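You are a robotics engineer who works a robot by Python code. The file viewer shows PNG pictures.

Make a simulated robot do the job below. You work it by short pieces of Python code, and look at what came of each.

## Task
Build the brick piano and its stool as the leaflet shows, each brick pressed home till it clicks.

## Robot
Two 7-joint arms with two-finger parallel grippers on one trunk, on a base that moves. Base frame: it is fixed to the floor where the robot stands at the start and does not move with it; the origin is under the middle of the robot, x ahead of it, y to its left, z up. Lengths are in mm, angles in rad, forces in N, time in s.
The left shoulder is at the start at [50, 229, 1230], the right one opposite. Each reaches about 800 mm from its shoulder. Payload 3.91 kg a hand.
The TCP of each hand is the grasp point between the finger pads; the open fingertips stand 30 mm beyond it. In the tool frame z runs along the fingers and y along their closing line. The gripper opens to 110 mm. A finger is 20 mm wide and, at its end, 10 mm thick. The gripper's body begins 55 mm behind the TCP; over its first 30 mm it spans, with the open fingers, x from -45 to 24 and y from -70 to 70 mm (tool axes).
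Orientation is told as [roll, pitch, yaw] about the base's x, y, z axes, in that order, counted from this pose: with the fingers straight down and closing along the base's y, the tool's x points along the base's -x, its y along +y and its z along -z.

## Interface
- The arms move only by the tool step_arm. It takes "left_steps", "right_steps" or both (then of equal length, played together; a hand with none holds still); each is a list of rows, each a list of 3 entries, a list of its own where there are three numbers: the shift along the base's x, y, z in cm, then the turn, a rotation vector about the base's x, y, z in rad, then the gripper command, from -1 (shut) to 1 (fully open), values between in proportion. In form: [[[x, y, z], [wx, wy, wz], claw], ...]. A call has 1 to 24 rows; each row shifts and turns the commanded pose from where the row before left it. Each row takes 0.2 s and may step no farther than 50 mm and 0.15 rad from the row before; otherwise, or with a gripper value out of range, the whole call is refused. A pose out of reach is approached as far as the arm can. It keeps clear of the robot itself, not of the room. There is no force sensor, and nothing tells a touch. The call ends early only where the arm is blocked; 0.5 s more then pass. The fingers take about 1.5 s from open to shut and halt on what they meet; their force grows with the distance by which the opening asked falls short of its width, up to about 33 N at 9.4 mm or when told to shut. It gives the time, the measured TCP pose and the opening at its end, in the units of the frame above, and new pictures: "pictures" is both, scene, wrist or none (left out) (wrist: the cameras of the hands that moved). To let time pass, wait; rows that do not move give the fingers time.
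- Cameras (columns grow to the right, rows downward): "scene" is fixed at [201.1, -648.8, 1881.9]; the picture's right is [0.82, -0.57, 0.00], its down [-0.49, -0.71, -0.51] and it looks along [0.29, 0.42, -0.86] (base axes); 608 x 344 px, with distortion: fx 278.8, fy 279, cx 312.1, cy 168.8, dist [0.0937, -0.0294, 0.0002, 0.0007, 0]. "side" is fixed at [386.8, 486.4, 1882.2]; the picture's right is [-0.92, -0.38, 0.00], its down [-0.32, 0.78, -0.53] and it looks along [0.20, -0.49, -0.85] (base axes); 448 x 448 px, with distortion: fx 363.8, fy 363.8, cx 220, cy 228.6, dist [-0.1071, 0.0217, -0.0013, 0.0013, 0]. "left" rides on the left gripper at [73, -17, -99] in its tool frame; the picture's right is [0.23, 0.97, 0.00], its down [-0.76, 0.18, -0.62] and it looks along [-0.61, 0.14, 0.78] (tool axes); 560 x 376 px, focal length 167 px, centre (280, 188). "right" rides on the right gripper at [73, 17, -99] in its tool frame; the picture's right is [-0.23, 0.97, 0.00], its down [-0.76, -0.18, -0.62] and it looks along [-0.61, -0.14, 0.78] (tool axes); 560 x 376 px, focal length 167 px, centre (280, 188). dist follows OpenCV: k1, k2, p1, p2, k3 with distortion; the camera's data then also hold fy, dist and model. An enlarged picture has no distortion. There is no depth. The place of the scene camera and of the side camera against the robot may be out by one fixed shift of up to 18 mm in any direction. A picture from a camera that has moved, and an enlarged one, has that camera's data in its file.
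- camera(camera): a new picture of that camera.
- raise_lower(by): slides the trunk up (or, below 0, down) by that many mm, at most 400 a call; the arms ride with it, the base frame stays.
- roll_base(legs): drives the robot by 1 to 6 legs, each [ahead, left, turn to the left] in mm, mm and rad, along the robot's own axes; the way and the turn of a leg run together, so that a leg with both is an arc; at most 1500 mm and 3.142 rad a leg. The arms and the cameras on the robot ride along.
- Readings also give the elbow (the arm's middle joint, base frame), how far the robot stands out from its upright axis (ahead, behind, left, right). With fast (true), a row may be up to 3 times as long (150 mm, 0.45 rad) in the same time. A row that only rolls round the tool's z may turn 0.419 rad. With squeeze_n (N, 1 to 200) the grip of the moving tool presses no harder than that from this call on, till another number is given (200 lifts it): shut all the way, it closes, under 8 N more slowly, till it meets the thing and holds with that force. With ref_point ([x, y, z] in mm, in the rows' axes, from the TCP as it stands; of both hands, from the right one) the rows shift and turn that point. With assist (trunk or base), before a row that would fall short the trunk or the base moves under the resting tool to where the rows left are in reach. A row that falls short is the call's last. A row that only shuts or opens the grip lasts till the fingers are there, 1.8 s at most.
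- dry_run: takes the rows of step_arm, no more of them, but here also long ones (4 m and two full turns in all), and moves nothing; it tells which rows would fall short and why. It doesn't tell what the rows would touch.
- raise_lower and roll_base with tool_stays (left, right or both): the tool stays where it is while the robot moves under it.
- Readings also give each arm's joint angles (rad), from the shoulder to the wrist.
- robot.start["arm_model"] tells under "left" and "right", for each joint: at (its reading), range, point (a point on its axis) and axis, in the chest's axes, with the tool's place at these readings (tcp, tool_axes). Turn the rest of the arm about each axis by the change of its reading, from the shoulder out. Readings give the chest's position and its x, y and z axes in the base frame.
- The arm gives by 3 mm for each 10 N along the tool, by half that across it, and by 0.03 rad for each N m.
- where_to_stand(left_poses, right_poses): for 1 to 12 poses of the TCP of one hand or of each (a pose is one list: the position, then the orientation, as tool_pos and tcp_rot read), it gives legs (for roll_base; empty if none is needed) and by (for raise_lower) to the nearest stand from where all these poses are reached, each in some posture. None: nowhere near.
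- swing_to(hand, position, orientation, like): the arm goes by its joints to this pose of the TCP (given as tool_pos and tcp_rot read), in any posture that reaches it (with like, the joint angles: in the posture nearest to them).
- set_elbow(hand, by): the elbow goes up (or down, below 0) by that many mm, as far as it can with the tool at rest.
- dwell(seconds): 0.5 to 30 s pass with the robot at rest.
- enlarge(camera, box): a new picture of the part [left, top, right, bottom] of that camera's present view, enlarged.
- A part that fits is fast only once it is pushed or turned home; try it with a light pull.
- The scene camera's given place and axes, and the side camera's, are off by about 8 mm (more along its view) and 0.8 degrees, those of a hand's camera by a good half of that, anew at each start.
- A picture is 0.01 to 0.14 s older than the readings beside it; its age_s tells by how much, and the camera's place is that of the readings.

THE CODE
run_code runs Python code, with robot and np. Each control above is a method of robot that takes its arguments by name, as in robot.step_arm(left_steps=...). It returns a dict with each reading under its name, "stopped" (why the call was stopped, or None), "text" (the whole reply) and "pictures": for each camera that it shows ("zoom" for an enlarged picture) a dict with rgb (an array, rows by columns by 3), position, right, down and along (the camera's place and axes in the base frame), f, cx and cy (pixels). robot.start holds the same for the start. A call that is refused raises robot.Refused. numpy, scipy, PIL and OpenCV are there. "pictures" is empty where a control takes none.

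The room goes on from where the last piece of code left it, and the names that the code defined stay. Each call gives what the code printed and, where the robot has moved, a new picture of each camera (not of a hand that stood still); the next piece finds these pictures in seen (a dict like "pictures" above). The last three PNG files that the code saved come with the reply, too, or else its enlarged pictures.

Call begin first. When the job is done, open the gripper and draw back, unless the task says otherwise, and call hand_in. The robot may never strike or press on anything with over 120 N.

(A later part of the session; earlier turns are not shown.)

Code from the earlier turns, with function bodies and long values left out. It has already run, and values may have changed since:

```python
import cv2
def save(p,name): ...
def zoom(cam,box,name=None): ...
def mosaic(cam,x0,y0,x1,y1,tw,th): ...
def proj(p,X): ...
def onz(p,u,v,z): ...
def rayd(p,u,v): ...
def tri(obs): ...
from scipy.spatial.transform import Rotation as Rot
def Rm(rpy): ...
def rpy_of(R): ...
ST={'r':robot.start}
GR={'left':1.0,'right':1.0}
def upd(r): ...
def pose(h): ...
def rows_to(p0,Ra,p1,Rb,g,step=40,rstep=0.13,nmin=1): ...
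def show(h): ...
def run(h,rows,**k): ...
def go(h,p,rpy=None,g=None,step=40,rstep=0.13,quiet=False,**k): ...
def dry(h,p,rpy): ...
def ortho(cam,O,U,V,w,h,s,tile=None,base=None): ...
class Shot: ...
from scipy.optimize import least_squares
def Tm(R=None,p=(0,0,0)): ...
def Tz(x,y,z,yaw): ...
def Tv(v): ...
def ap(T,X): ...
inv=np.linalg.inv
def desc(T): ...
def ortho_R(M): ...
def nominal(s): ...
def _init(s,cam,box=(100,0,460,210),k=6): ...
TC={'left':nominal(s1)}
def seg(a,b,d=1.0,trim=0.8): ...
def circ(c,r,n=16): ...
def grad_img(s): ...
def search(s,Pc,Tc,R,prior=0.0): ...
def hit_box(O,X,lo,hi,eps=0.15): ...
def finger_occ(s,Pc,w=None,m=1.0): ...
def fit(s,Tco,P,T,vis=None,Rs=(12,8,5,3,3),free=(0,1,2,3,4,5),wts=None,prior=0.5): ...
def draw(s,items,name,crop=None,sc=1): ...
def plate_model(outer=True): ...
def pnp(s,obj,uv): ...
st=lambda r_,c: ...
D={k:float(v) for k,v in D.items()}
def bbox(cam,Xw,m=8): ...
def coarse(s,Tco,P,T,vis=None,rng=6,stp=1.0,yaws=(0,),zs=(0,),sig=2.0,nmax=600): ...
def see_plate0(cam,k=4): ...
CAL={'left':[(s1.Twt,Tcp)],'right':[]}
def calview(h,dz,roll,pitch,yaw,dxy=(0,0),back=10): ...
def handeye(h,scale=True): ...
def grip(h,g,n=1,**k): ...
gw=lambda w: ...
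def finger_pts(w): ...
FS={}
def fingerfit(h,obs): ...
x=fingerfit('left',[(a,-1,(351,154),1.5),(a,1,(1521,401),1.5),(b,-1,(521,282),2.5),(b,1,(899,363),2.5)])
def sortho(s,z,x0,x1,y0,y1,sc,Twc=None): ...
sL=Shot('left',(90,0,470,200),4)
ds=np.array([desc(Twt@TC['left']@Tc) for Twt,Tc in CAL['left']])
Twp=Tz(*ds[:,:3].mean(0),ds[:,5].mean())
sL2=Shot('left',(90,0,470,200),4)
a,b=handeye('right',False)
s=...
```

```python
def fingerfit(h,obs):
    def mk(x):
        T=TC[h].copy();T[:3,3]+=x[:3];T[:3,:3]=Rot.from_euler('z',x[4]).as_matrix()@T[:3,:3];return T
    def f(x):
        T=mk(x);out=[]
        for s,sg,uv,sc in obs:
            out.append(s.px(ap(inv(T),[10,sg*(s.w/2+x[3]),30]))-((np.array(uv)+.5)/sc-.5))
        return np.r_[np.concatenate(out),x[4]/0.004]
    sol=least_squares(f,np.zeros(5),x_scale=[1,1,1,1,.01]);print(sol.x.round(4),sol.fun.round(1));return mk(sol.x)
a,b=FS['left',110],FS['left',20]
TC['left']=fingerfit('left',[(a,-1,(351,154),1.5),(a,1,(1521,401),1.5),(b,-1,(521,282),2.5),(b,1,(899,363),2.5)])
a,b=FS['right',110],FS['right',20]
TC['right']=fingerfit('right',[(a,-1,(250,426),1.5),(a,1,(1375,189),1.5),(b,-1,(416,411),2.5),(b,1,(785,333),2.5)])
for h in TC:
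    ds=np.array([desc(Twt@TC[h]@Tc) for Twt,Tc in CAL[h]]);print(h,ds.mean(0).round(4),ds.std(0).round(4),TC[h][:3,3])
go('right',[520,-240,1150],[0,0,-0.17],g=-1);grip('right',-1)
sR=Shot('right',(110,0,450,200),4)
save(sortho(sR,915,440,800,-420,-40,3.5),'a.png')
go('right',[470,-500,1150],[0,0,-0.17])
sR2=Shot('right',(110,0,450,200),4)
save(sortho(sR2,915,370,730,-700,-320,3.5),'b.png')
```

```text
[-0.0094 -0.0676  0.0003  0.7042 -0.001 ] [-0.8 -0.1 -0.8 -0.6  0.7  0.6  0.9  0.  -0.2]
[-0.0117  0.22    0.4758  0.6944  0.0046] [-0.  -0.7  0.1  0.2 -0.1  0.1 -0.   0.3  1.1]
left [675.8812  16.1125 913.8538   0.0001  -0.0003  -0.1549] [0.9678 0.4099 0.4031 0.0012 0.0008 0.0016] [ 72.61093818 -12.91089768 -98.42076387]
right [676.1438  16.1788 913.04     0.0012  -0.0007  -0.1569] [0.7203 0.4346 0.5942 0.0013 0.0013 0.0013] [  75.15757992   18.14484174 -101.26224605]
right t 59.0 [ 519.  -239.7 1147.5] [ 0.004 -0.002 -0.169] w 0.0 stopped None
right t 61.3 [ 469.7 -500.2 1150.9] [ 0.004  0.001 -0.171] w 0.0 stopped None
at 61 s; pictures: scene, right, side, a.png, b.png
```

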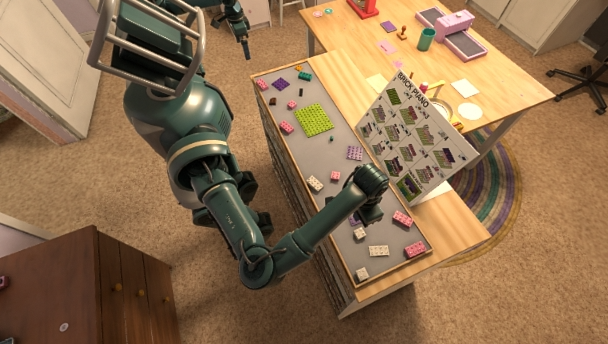

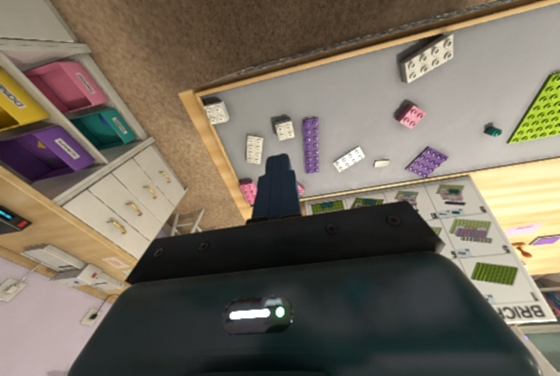

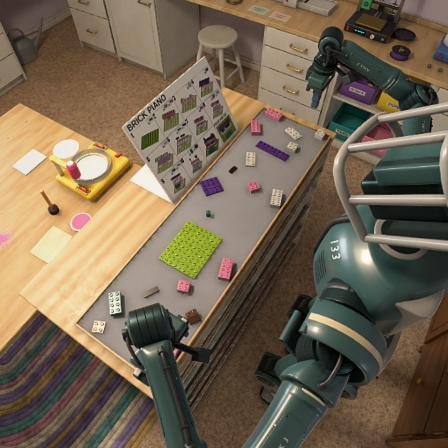

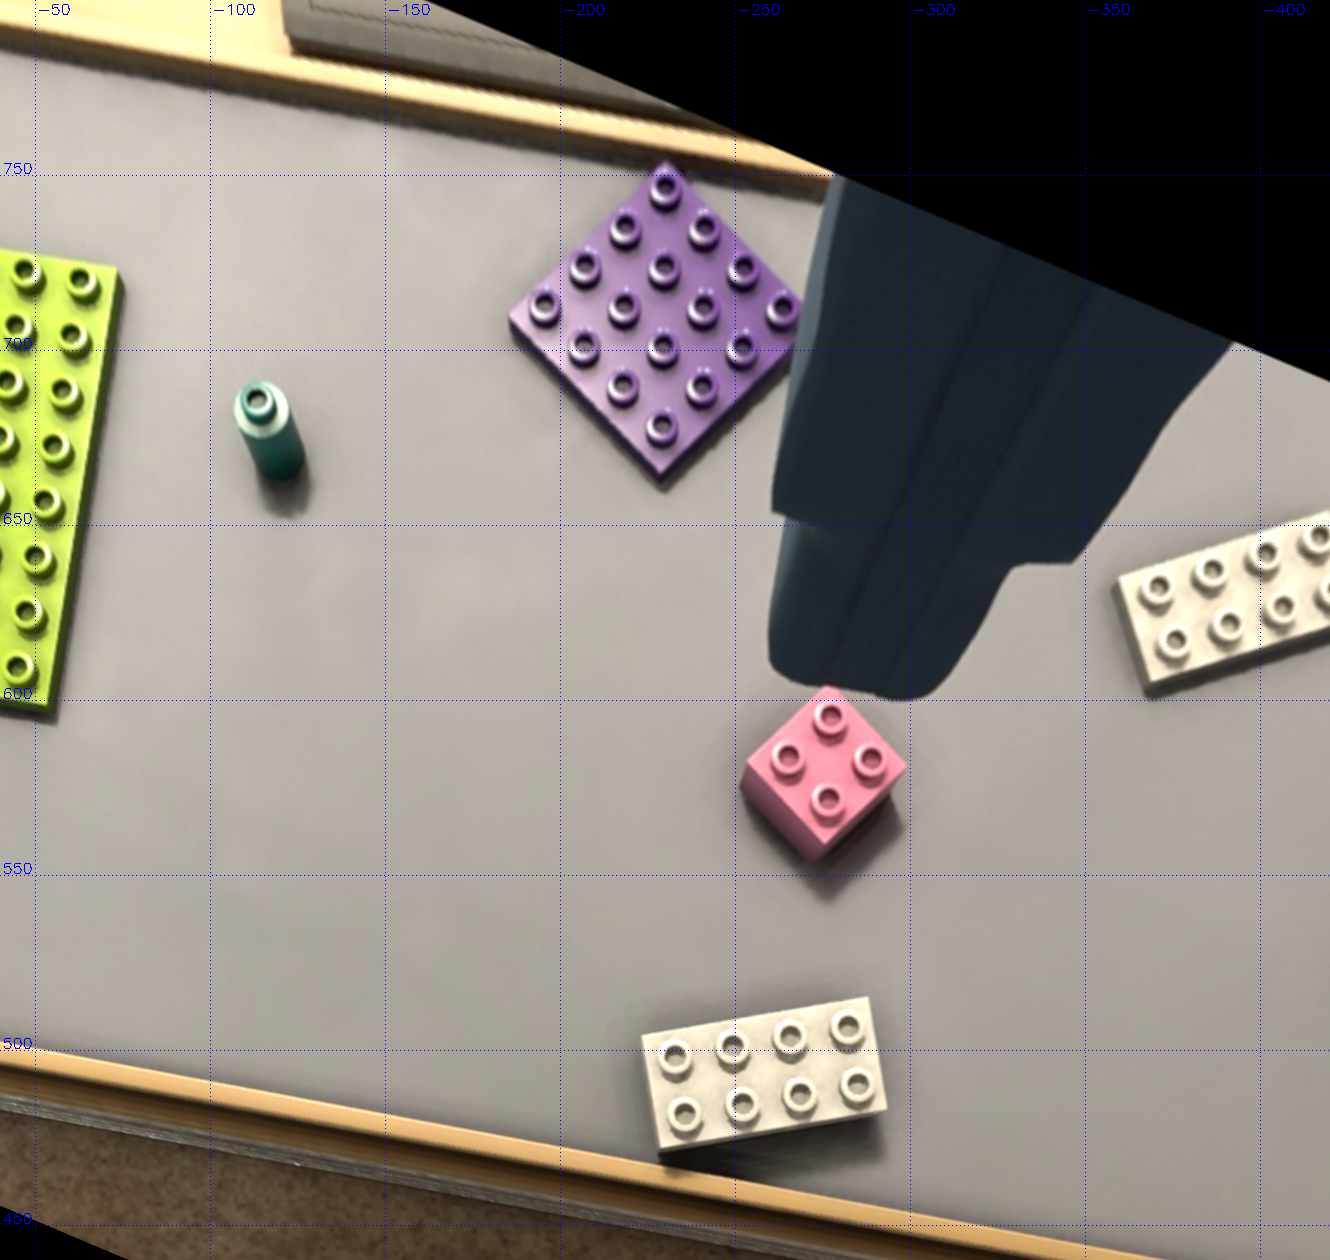

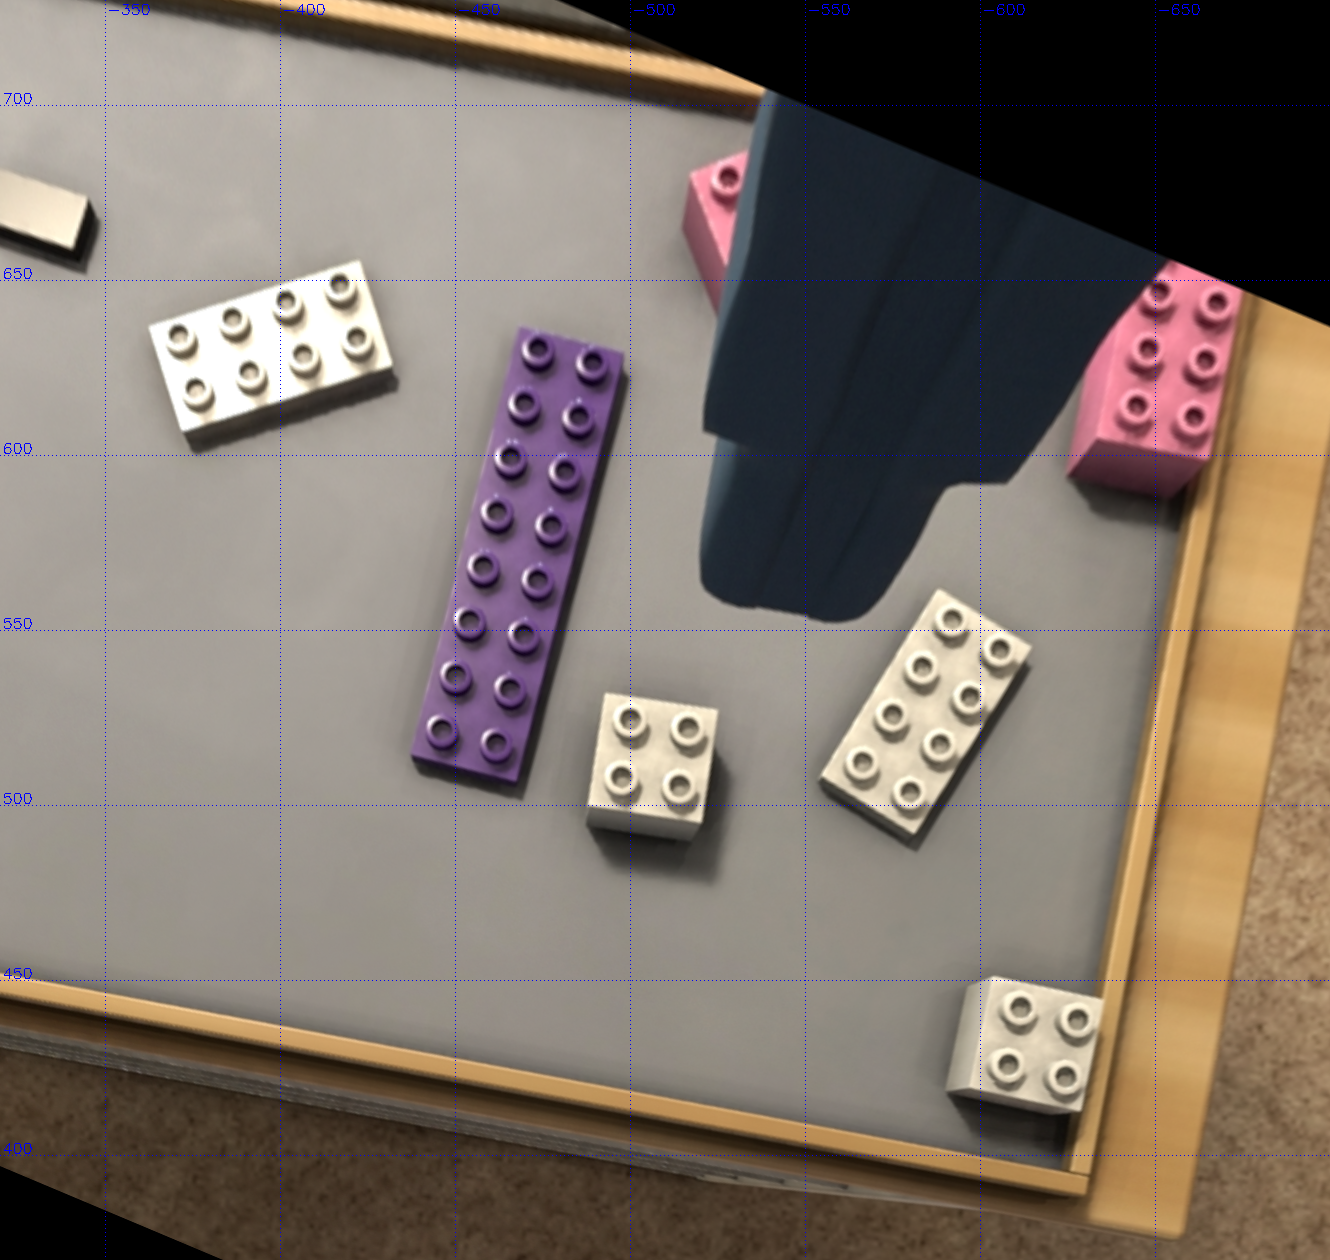

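```python
ZM=907.2
class Part:
    def __init__(s,name,nx,ny,h,kind='box'):
        s.name,s.nx,s.ny,s.h,s.kind=name,nx,ny,h,kind;s.T=None;s.tgt=None;s.placed=False
    def ab(s): return s.nx*8-D['gap'],s.ny*8-D['gap']
    def studs(s):
        if s.kind=='tile': return np.zeros((0,2))
        S=np.array([[(i-(s.nx-1)/2)*16,(j-(s.ny-1)/2)*16] for i in range(s.nx) for j in range(s.ny)])
        return S[S[:,1]>0] if s.kind=='slope' else S
    def edges(s,d=0.8):
        a,b=s.ab();h=s.h;E=[];K=[]
        def add(e,k): E.append(e);K.extend([k]*len(e[0]))
        if s.kind=='round':
            add(circ((0,0,h),a,48),0);add(circ((0,0,0),a,48),3)
        else:
            cs=[(a,b),(a,-b),(-a,-b),(-a,b)]
            if s.kind=='slope':
                lip=D.get('lip',3.4)
                top=[(a,b,h),(a,0,h),(a,-b,lip),(-a,-b,lip),(-a,0,h),(-a,b,h)]
                for i in range(6): add(seg(top[i],top[(i+1)%6],d),0)
                add(seg((a,0,h),(-a,0,h),d),0)
            else:
                for i in range(4): add(seg((*cs[i],h),(*cs[(i+1)%4],h),d),0)
            for i in range(4):
                add(seg((*cs[i],0),(*cs[(i+1)%4],0),d),3)
                add(seg((*cs[i],0),(*cs[i],lip if s.kind=='slope' and cs[i][1]<0 else h),d),4)
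        for x,y in s.studs():
            add(circ((x,y,h+D['hs']),D['ri'],20),1);add(circ((x,y,h+D['hs']),D['ro'],24),2)
        return np.vstack([e[0] for e in E]),np.vstack([e[1] for e in E]),np.array(K)
    def occ(s,O,X,eps=0.15,m=0.0):
        a,b=s.ab();h=s.h
        if s.kind=='round': o=hit_cyl(O,X,np.zeros((1,2)),a-eps+m,eps,h-eps)
        elif s.kind=='slope':
            o=hit_box(O,X,(-a-m,0-m,0),(a+m,b+m,h+m),eps);lip=D.get('lip',3.4)
            for y in np.linspace(-b,0,9)[:-1]:
                o|=hit_box(O,X,(-a-m,y-m,0),(a+m,1,lip+(h-lip)*(y+b)/b+m),eps)
        else: o=hit_box(O,X,(-a-m,-b-m,0),(a+m,b+m,h+m),eps)
        S=s.studs()
        if len(S): o|=hit_cyl(O,X,S,4.8+m,h+0.3,h+3.9+2*m,)
        return o
def hit_cyl(O,X,S,r,z0,z1):
    d=X-O;dz=np.where(abs(d[:,2])<1e-9,1e-9,d[:,2])
    ta=np.clip((z1-O[2])/dz,0,1);tb=np.clip((z0-O[2])/dz,0,1)
    act=np.where(abs(ta-tb)>1e-7)[0];out=np.zeros(len(X),bool)
    if not len(act): return out
    A=O[:2]+d[act,:2]*ta[act,None];B=d[act,:2]*(tb-ta)[act,None]
    W=S[None]-A[:,None];t=np.clip((W*B[:,None]).sum(2)/((B**2).sum(1)[:,None]+1e-12),0,1)
    out[act]=(((W-t[...,None]*B[:,None])**2).sum(2)<r*r).any(1);return out
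def occ_by(part,Tco,Pc,**k):
    Ti=inv(Tco);return part.occ(Ti[:3,3],ap(Ti,Pc),**k)
HB,HP=19.2,6.4
PT={}
for n,nx,ny,h,kind in [('base',8,10,HP,'box'),('orange',2,2,HP,'box'),('teal',2,4,HB,'box'),('purA',4,4,HP,'box'),('purB',4,4,HP,'box'),('tile3',1,3,HP,'tile'),('tile2',1,2,HP,'tile'),
  ('pinkA',2,4,HB,'box'),('pinkB',2,4,HB,'box'),('pinkC',2,4,HB,'box'),('pinkD',2,4,HB,'box'),('p2A',2,2,HB,'box'),('p2B',2,2,HB,'box'),('slope',2,2,HB,'slope'),('round',1,1,HB,'round'),
  ('wbrick',2,4,HB,'box'),('wplA',2,4,HP,'box'),('wplB',2,4,HP,'box'),('pur8',2,8,HP,'box'),('w2A',2,2,HB,'box'),('w2B',2,2,HB,'box')]:
    PT[n]=Part(n,nx,ny,h,kind)
def from_ortho(s,z0,x,y,z):
    C=(s.Twt@TC[s.cam])[:3,3];d=np.array([x,y,z0])-C;return C+d*(z-C[2])/d[2]
def self_vis(s,part,P,others=()):
    def vis(Tc):
        Pc=ap(Tc,P);o=finger_occ(s,Pc,m=1.2)|occ_by(part,Tc,Pc)
        for q,Tq in others: o|=occ_by(q,Tq,Pc,m=0.5)
        return ~o
    return vis
KW=np.array([1,1,.8,.35,.6])
def fit_part(s,part,T0,rng=4,yaws=(-.04,-.02,0,.02,.04),free=(0,1,2,5),Rs=(5,3,2,2),others=()):
    P,T,K=part.edges();vis=self_vis(s,part,P,others)
    if rng: T0,_=coarse(s,T0,P,T,vis,rng=rng,stp=0.6,yaws=yaws,sig=1.5)
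    T1,info=fit(s,T0,P,T,vis,Rs=Rs,free=free,wts=KW[K]);info['K']=K[info['idx']];info['Pv']=P[vis(T1)]
    return T1,info
items={}
for s,z0,xt,yt,sc,lst in [(sL,915,870,440,3,[('orange',319,197,.3),('teal',538,213.5,.602),('purA',453,597,.197),('tile3',754.5,444,-.653)]),
   (sL2,920,800,440,3,[('pinkA',320,609,0),('pinkB',1200.5,741,.171),('p2A',904,465,.2)]),
   (sR,915,800,-40,3.5,[('round',262,407,0),('purB',664,315.5,-.773),('p2B',827,765,-.79),('wbrick',764,1072,.172)]),
   (sR2,915,730,-320,3.5,[('wplA',270.5,345,.307),('pur8',518,552,1.324),('w2A',654,758,-.14),('wplB',926,712,1.014),('w2B',1040,1043,-.19)])]:
    for n,i,j,yw in lst:
        q=PT[n];X=from_ortho(s,z0,xt-j/sc,yt-i/sc,ZM+q.h);Twc=s.Twt@TC[s.cam]
        T1,info=fit_part(s,q,inv(Twc)@Tz(X[0],X[1],ZM,yw))
        d=desc(Twc@T1);q.T=Tz(d[0],d[1],ZM,d[5]);print(n,d,round(info['inl'],2),round(info['mad'],2))
        items.setdefault(s,[]).append((ap(T1,info['Pv']),(255,0,0)))
draw(sL,items[sL],'a.png',(500,0,1100,650),2.2);draw(sL2,items[sL2],'b.png',(100,200,1300,650),1.5);
```

```text
orange [805.49  335.62  907.02    0.      0.      0.306] 0.96 0.19
teal [794.74   260.35   907.3     -0.      -0.       0.5981] 0.98 0.22
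purA [670.75   290.13   907.65     0.       0.       0.2037] 0.93 0.2
tile3 [722.65   188.53   906.83     0.       0.      -0.6625] 0.96 0.2
pinkA [594.76   330.3    908.13    -0.       0.       0.0051] 0.98 0.18
pinkB [552.14    43.87   908.37     0.       0.       0.1726] 0.98 0.27
p2A [642.02  140.11  907.57    0.      0.      0.203] 0.97 0.12
round [ 675.68   -117.45    906.02     -0.        0.        0.3915] 0.94 0.27
purB [ 709.74   -229.61    907.94      0.        0.       -0.8014] 0.76 0.49
p2B [ 576.63   -273.49    909.21      0.        0.       -0.8107] 0.97 0.26
wbrick [ 492.05   -256.44    908.26     -0.        0.        0.1709] 0.95 0.32
wplA [ 631.04   -397.27    908.93     -0.        0.        0.3058] 0.88 0.41
pur8 [ 573.27   -467.72    906.18      0.        0.        1.3233] 0.97 0.37
w2A [ 508.89   -505.      909.75      0.       -0.       -0.1472] 0.99 0.21
wplB [ 526.78   -584.42    909.        0.        0.        1.0111] 0.98 0.36
w2B [ 430.58   -610.21    909.32      0.        0.       -0.2089] 0.99 0.23
at 61 s; pictures: a.png, b.png
```

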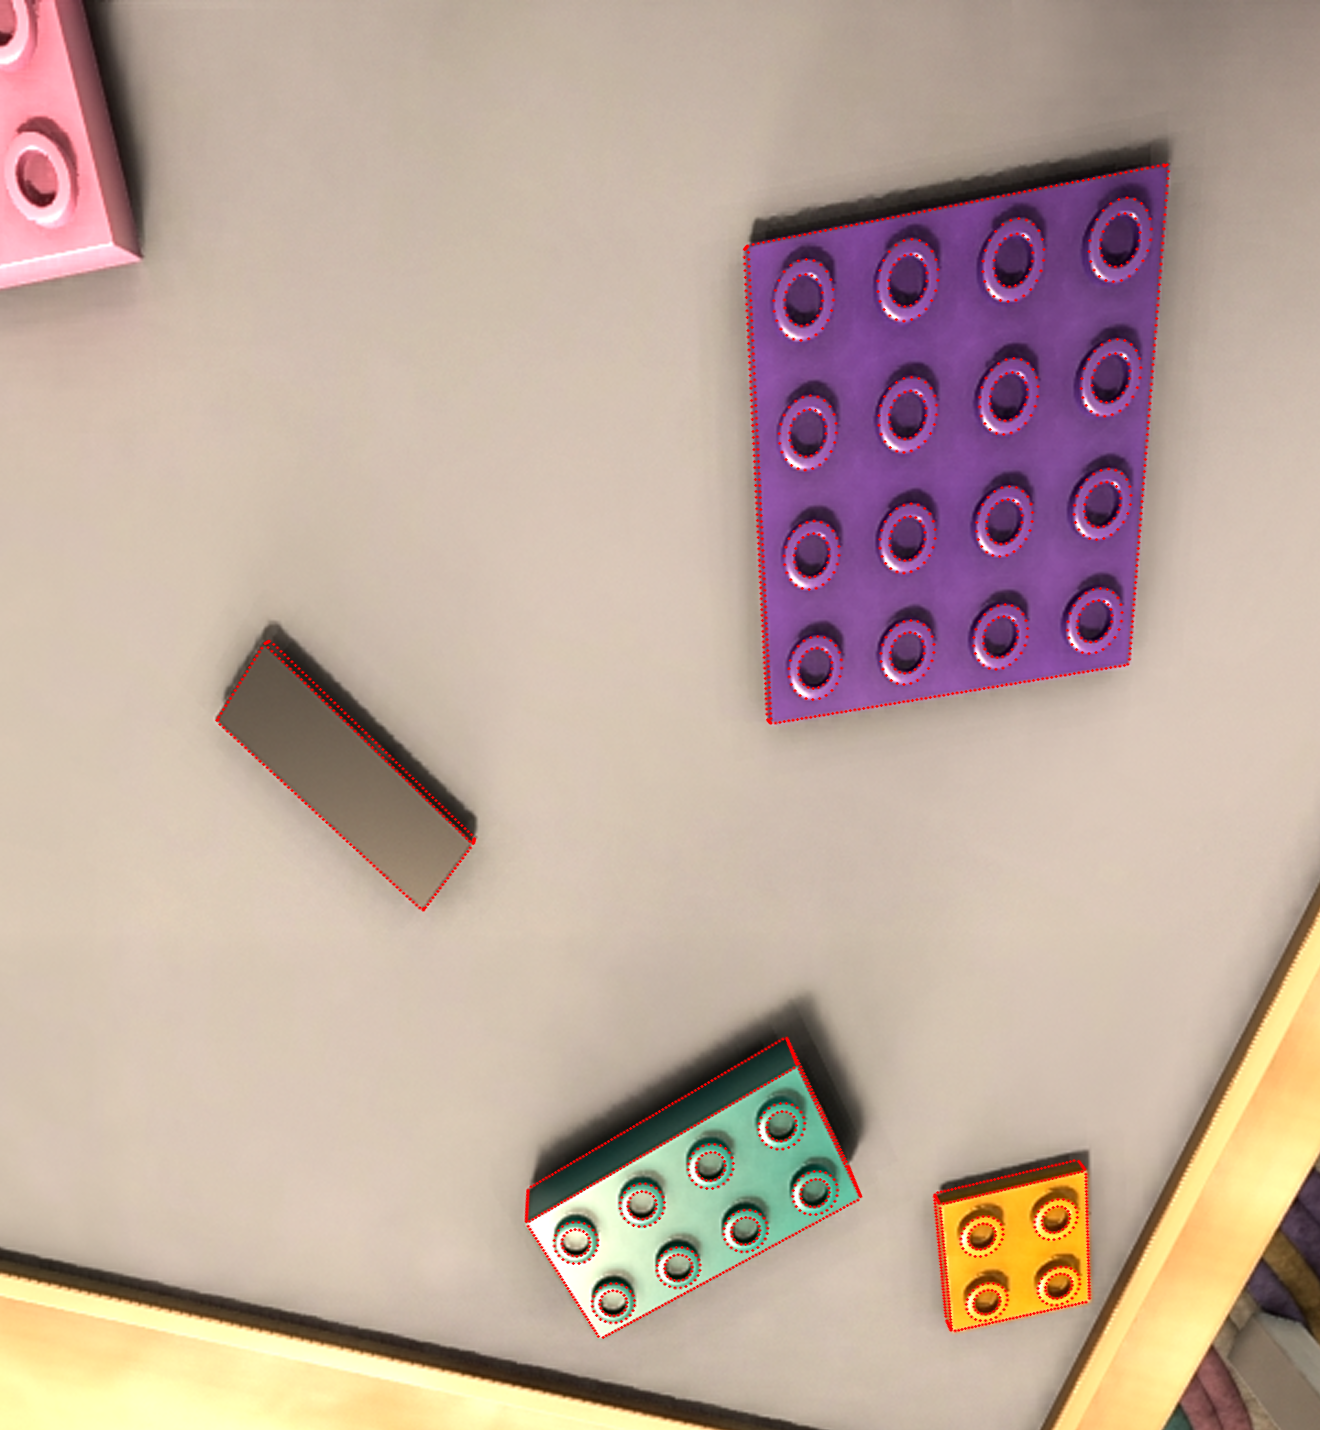

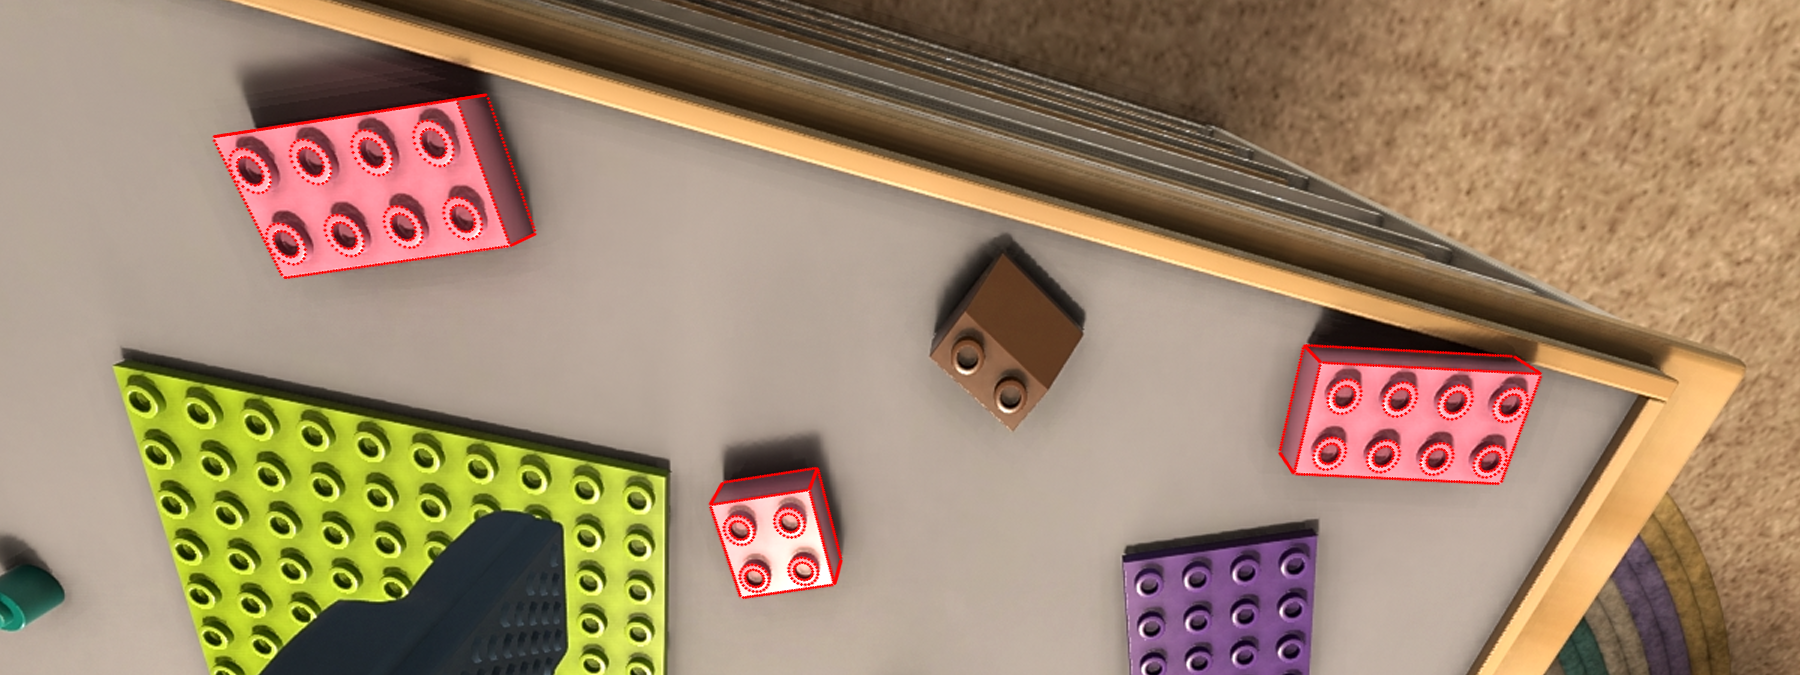

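```python
ZM=907.4
sC=Shot('left',(225,85,330,150),6)
save(cv2.resize(sC.img,None,fx=2,fy=2,interpolation=cv2.INTER_CUBIC),'a.png')
save(cv2.resize(sL2.img[380:560,1060:1300],None,fx=5,fy=5,interpolation=cv2.INTER_CUBIC),'b.png')
```

```text
at 61 s; pictures: a.png, b.png
```

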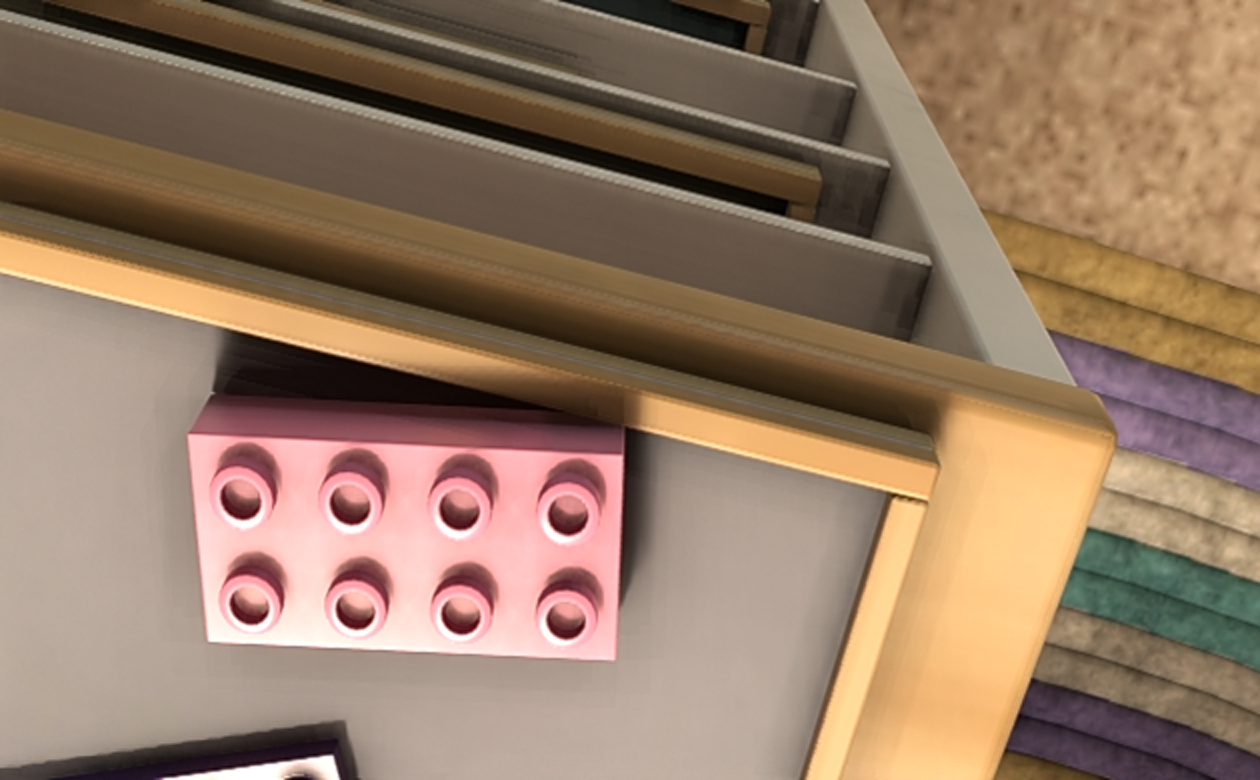

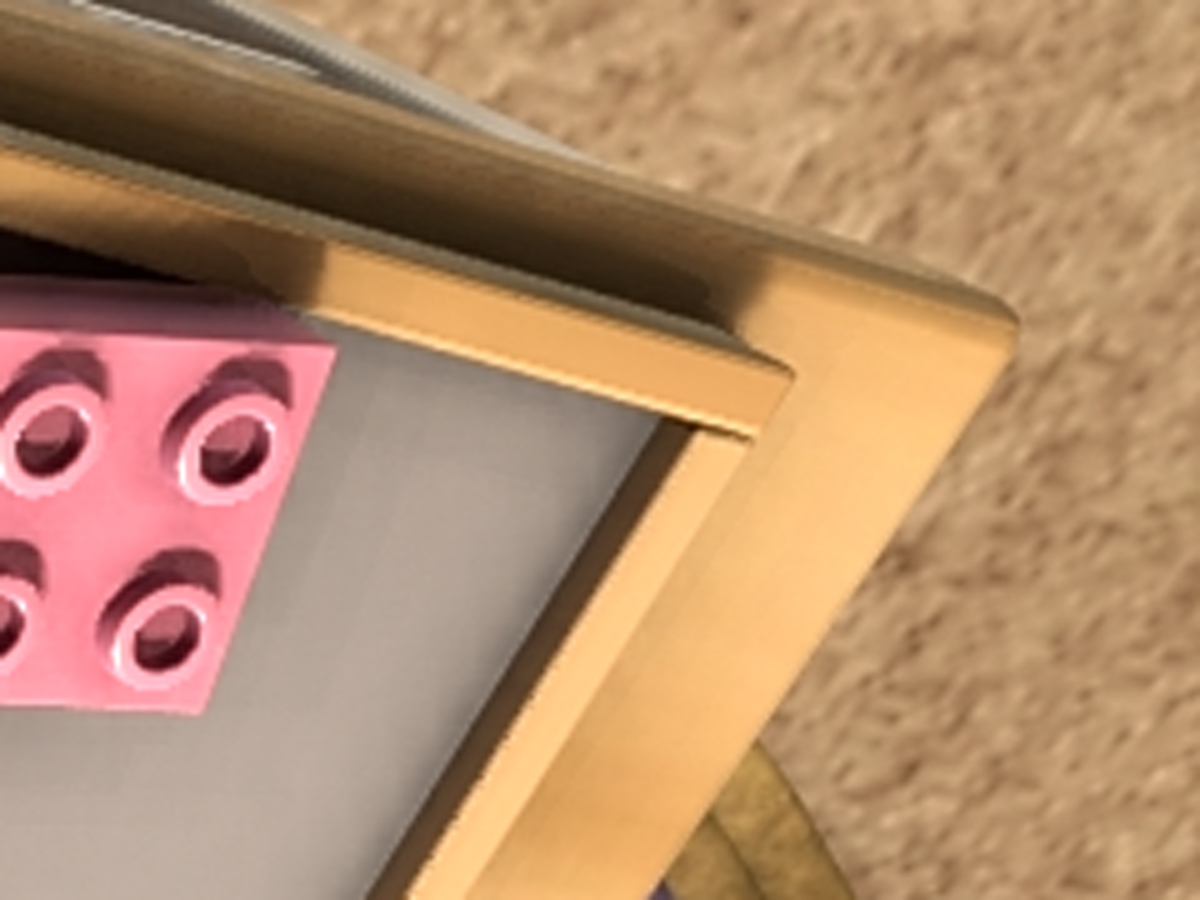

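```python
def sray(s,u,v):
    Twc=s.Twt@TC[s.cam];d=Twc[:3,:3]@s.unpx(u,v);return Twc[:3,3],d/np.linalg.norm(d)
def stri(obs):
    A=np.zeros((3,3));b=np.zeros(3)
    for s,u,v in obs:
        C,d=sray(s,u,v);M=np.eye(3)-np.outer(d,d);A+=M;b+=M@C
    return np.linalg.solve(A,b).round(1)
def sonz(s,u,v,z):
    C,d=sray(s,u,v);return (C+d*(z-C[2])/d[2]).round(1)
print('rim top inner corner',stri([(sC,892/2,495/2),(sL2,1060+696/5,380+426/5)]))
print('rim top outer corner',stri([(sC,938/2,466/2),(sL2,1060+792/5,380+375/5)]))
print('brick top corner',stri([(sC,616/2,659/2),(sL2,1060+203/5,380+713/5)]))
for z in (912,914,916,918): print(z,sonz(sL2,1060+696/5,380+426/5,z),sonz(sL2,1060+657/5,380+415/5,ZM))
go('right',[420,-330,1130],[0,0,-0.17],g=1)
def wrap(a): return (a+np.pi)%(2*np.pi)-np.pi
def Tdown(yaw): return Tm(Rm([0,0,yaw]))
q=PT['pinkB'];d=desc(q.T)
go('left',[d[0],d[1],1040],[0,0,d[5]-np.pi/2],g=gw(42))
go('left',[d[0],d[1],985],[0,0,d[5]-np.pi/2],g=gw(42));grip('left',gw(42))
def look(h,q,k=6,m=10,**kw):
    P,T,K=q.edges();s=Shot(h,bbox(h,ap(q.T,P),m),k);Twc=s.Twt@TC[h]
    T1,info=fit_part(s,q,inv(Twc)@q.T,**kw)
    print('  ',q.name,desc(Twc@T1),round(info['inl'],2),round(info['mad'],2),info['N'])
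    return s,T1,info
s,T1,info=look('left',q,m=25)
draw(s,[(ap(T1,info['Pv']),(0,0,255))],'a.png',sc=1.5);
```

```text
rim top inner corner [587.3 405.4 912.3]
rim top outer corner [582.5 411.9 912.4]
brick top corner [611.  363.6 925. ]
912 [587.6 405.6 912. ] [587.9 404.6 907.4]
914 [587.1 404.3 914. ] [587.9 404.6 907.4]
916 [586.6 403.1 916. ] [587.9 404.6 907.4]
918 [586.1 401.8 918. ] [587.9 404.6 907.4]
right t 63.2 [ 420.3 -329.7 1127.5] [ 0.     0.003 -0.168] w 110.2 stopped None
left t 65.6 [ 553.9   41.8 1037.9] [-0.002  0.005 -1.4  ] w 42.5 stopped None
left t 66.5 [552.2  43.  986.9] [ 0.003 -0.001 -1.398] w 42.5 stopped None
   pinkB [550.96    42.96   907.02     0.       0.       0.1729] 0.95 0.35 663
at 67 s; pictures: scene, right, left, side, a.png
```

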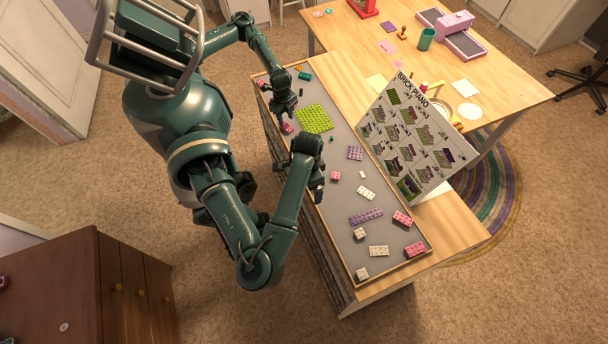

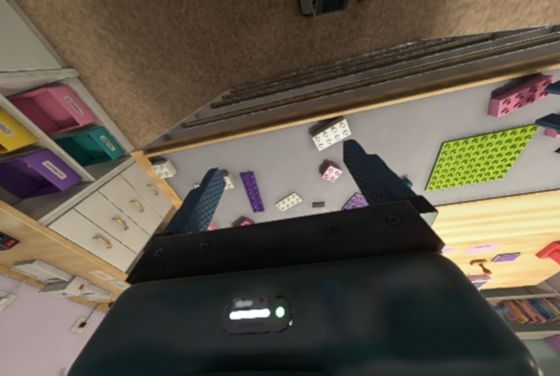

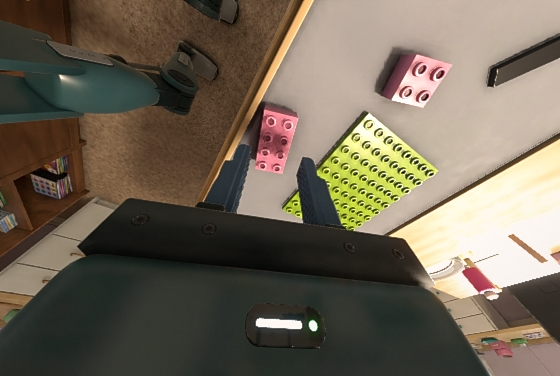

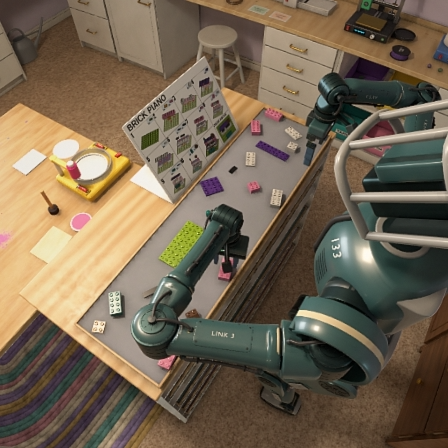

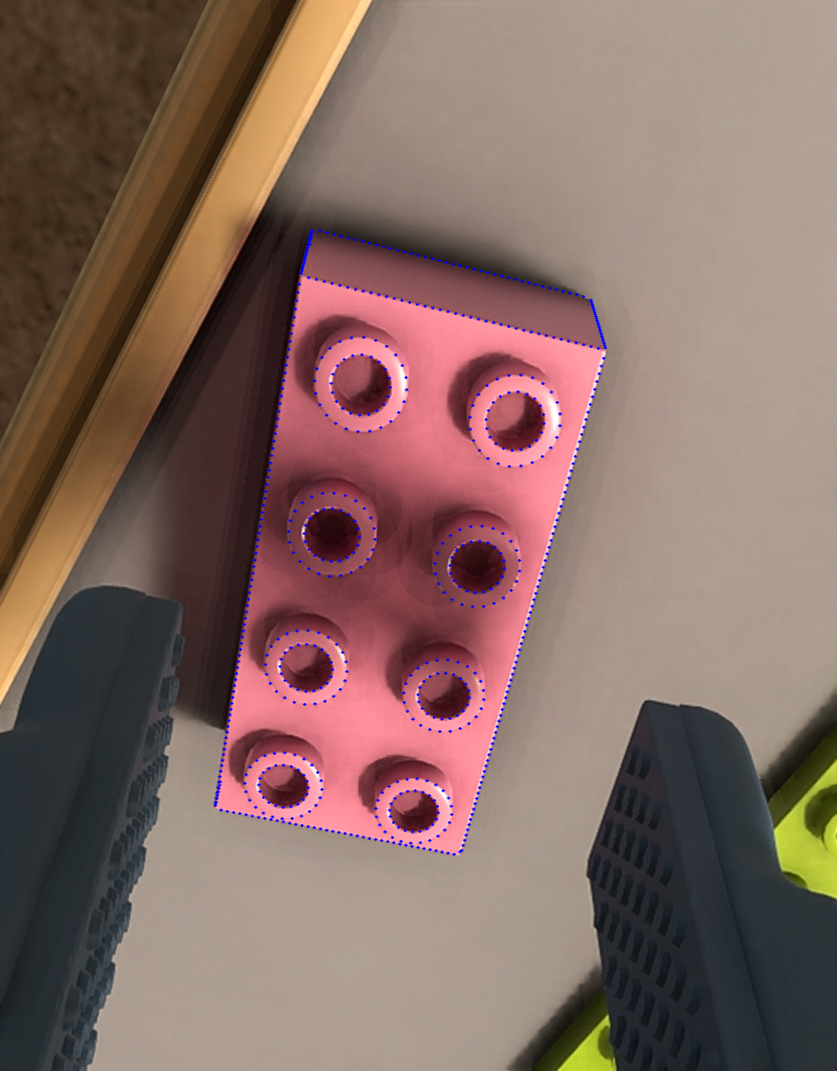

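```python
def rel(h,dp=(0,0,0),w=(0,0,0),n=1,**k):
    return run(h,[[[float(v)/10/n for v in dp],[float(v)/n for v in w],float(GR[h])]]*n,**k)
Tq=s.Twt@TC['left']@T1;q.T=Tz(*Tq[:3,3],desc(Tq)[5])
def tool_by(q,h):
    P,T,K=q.edges();s=Shot(h,bbox(h,ap(q.T,P),4),6);Twc=s.Twt@TC[h]
    T1,info=fit_part(s,q,inv(Twc)@q.T,rng=3,yaws=(0,),free=range(6))
    Tw=q.T@inv(T1)@inv(TC[h]);return Tw,s.Twt
def pr(T): return np.r_[T[:3,3].round(2),rpy_of(T[:3,:3]).round(4)]
prev=None
for dp,w in [(None,None),((0,0,0),(0,0,0)),((0.5,0,0),(0,0,0)),((0.5,0,0),(0,0,0)),((0,-0.3,0),(0,0,0)),((0,0,-5),(0,0,0)),((0,0,-5),(0,0,0)),((0,0,0),(0,0,0.005)),((-1,0,0),(0,0,0)),((0,0,-5),(0,0,0))]:
    if dp is not None: rel('left',dp,w)
    a,b=tool_by(q,'left');a=pr(a);b=pr(b)
    if prev is not None: print(dp,w,'vision',(a-prev[0]).round(4),'read',(b-prev[1]).round(4))
    prev=(a,b)
save(s.img[::8,::8],'a.png')
```

```text
(0, 0, 0) (0, 0, 0) vision [-0.01   -0.01    0.03   -0.0004  0.0004  0.0002] read [0. 0. 0. 0. 0. 0.]
(0.5, 0, 0) (0, 0, 0) vision [-0.02    0.02    0.02   -0.0001 -0.0003  0.    ] read [0. 0. 0. 0. 0. 0.]
(0.5, 0, 0) (0, 0, 0) vision [ 0.54    0.83    0.03   -0.0005 -0.0001  0.    ] read [ 1.     1.2    0.4   -0.001  0.     0.   ]
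(0, -0.3, 0) (0, 0, 0) vision [ 0.07   -0.42    0.     -0.0002  0.0003 -0.0002] read [ 0.1 -0.3  0.1  0.   0.   0. ]
(0, 0, -5) (0, 0, 0) vision [ 0.16   -0.04   -5.34    0.0013  0.0003  0.    ] read [ 0.8    0.5   -5.6    0.001  0.002  0.   ]
(0, 0, -5) (0, 0, 0) vision [-0.22    0.     -4.39    0.0013  0.0008  0.0003] read [-2.4   -0.3   -4.2   -0.001  0.     0.   ]
(0, 0, 0) (0, 0, 0.005) vision [-0.1    -0.01   -0.05   -0.0001 -0.0003  0.0057] read [-0.1    0.    -0.1   -0.001  0.001  0.007]
(-1, 0, 0) (0, 0, 0) vision [-0.81    0.51    0.04   -0.0002  0.0004  0.0031] read [ 0.1    0.8   -0.1    0.002  0.     0.   ]
(0, 0, -5) (0, 0, 0) vision [ 0.24   -1.3    -5.31    0.      0.0004 -0.0007] read [-0.1   -1.8   -5.5   -0.002  0.     0.   ]
at 71 s; pictures: scene, left, side, a.png
```

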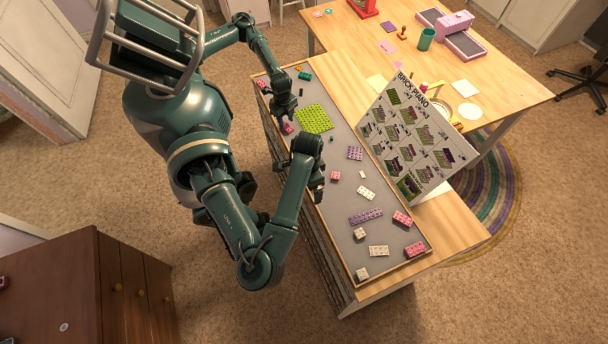

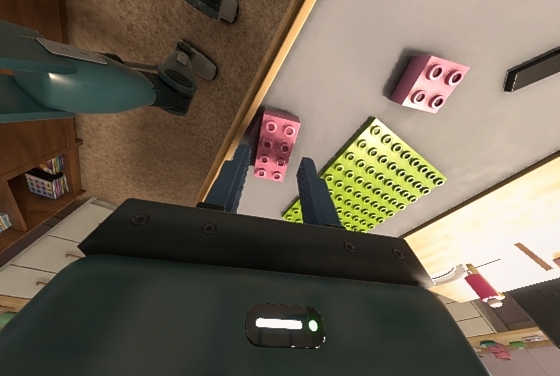

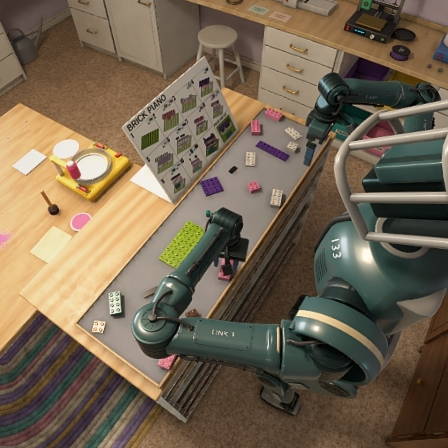

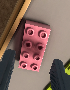

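```python
def flat(T): return Tz(*T[:3,3],desc(T)[5])
def move_tool(h,Tcur,Tdes,Rw,step=12,**k):
    dp=Rw@(Tdes[:3,3]-Tcur[:3,3]);w=Rw@Rot.from_matrix(Tdes[:3,:3]@Tcur[:3,:3].T).as_rotvec()
    n=int(max(1,np.ceil(np.linalg.norm(dp)/step),np.ceil(np.linalg.norm(w)/0.1)))
    return rel(h,dp,w,n,**k)
def Tgrasp(dyaw,tip,off=(0,0)): return Tm(Rm([0,0,dyaw]),(off[0],off[1],tip+30))
def tool_in(h,q,rng=3,**kw):
    P,T,K=q.edges();s=Shot(h,bbox(h,ap(q.T,P),6),6);Twc=s.Twt@TC[h]
    T1,info=fit_part(s,q,inv(Twc)@q.T,rng=rng,**kw)
    Tw=Twc@T1;q.T=flat(Tw);Tqt=inv(T1)@inv(TC[h]);LAST.update(s=s,T=T1,info=info)
    print('  ',q.name,'world',desc(Tw)[[0,1,2,5]],'tool in part',pr(Tqt-Tm(np.zeros((3,3)),(0,0,30))),'fit',round(info['inl'],2),round(info['mad'],2))
    return Tqt,info
LAST={}
def descend(h,q,G,dzs=(12,3,0),**kw):
    for dz in dzs:
        Tqt,info=tool_in(h,q,**kw)
        assert info['inl']>0.6,'bad fit'
        move_tool(h,Tqt,Tm(p=(0,0,dz))@G,q.T[:3,:3])
    return tool_in(h,q,**kw)[0]
def in_hand(h,q,T0=None,rng=2,free=range(6)):
    T0=q.Ttq if T0 is None else T0
    P,T,K=q.edges();p,R=pose(h);s=Shot(h,bbox(h,ap(Tm(R,p)@T0,P),6),6)
    T1,info=fit_part(s,q,inv(TC[h])@T0,rng=rng,yaws=(-.02,0,.02),free=free,Rs=(8,5,3,2,2));LAST.update(s=s,T=T1,info=info)
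    q.Ttq=TC[h]@T1
    print('  held',q.name,'tool in part',pr(inv(q.Ttq)-Tm(np.zeros((3,3)),(0,0,30))),'w',s.w,'fit',round(info['inl'],2),round(info['mad'],2))
    return q.Ttq
def pic(name='a.png',sc=1.5): draw(LAST['s'],[(ap(LAST['T'],LAST['info']['Pv']),(0,0,255))],name,sc=sc)
q=PT['pinkB'];G=Tgrasp(-np.pi/2,8.5)
Tqt=descend('left',q,G)
q.Ttq=inv(Tqt)
grip('left',-1,2);show('left')
in_hand('left',q)
rel('left',(0,0,40),n=3);show('left')
in_hand('left',q);pic(sc=2)
```

```text
pinkB world [550.41   43.45  906.92    0.172] tool in part [ 1.19  -0.67  34.88   0.001 -0.    -1.563] fit 0.95 0.4
   pinkB world [550.93    44.59   907.65     0.1737] tool in part [ 0.57   -0.09   20.45    0.004  -0.002  -1.5717] fit 0.96 0.41
   pinkB world [550.23    43.03   908.65     0.1737] tool in part [-0.78   -0.2    11.95   -0.004   0.005  -1.5717] fit 0.95 0.44
   pinkB world [551.25    43.92   906.89     0.1742] tool in part [ 0.27    0.13    8.61    0.003  -0.002  -1.5722] fit 0.94 0.46
left t 73.9 [551.5  44.  945.4] [ 0.003 -0.002 -1.398] w 30.5 stopped None
  held pinkB tool in part [-0.02    0.06    8.46    0.0044 -0.0041 -1.5752] w 30.5 fit 0.91 0.43
left t 74.9 [551.7  44.  986.5] [ 0.003 -0.002 -1.398] w 30.5 stopped None
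  held pinkB tool in part [-0.07    0.09    8.64    0.0051 -0.0009 -1.5739] w 30.5 fit 0.95 0.34
at 75 s; pictures: scene, left, side, a.png
```

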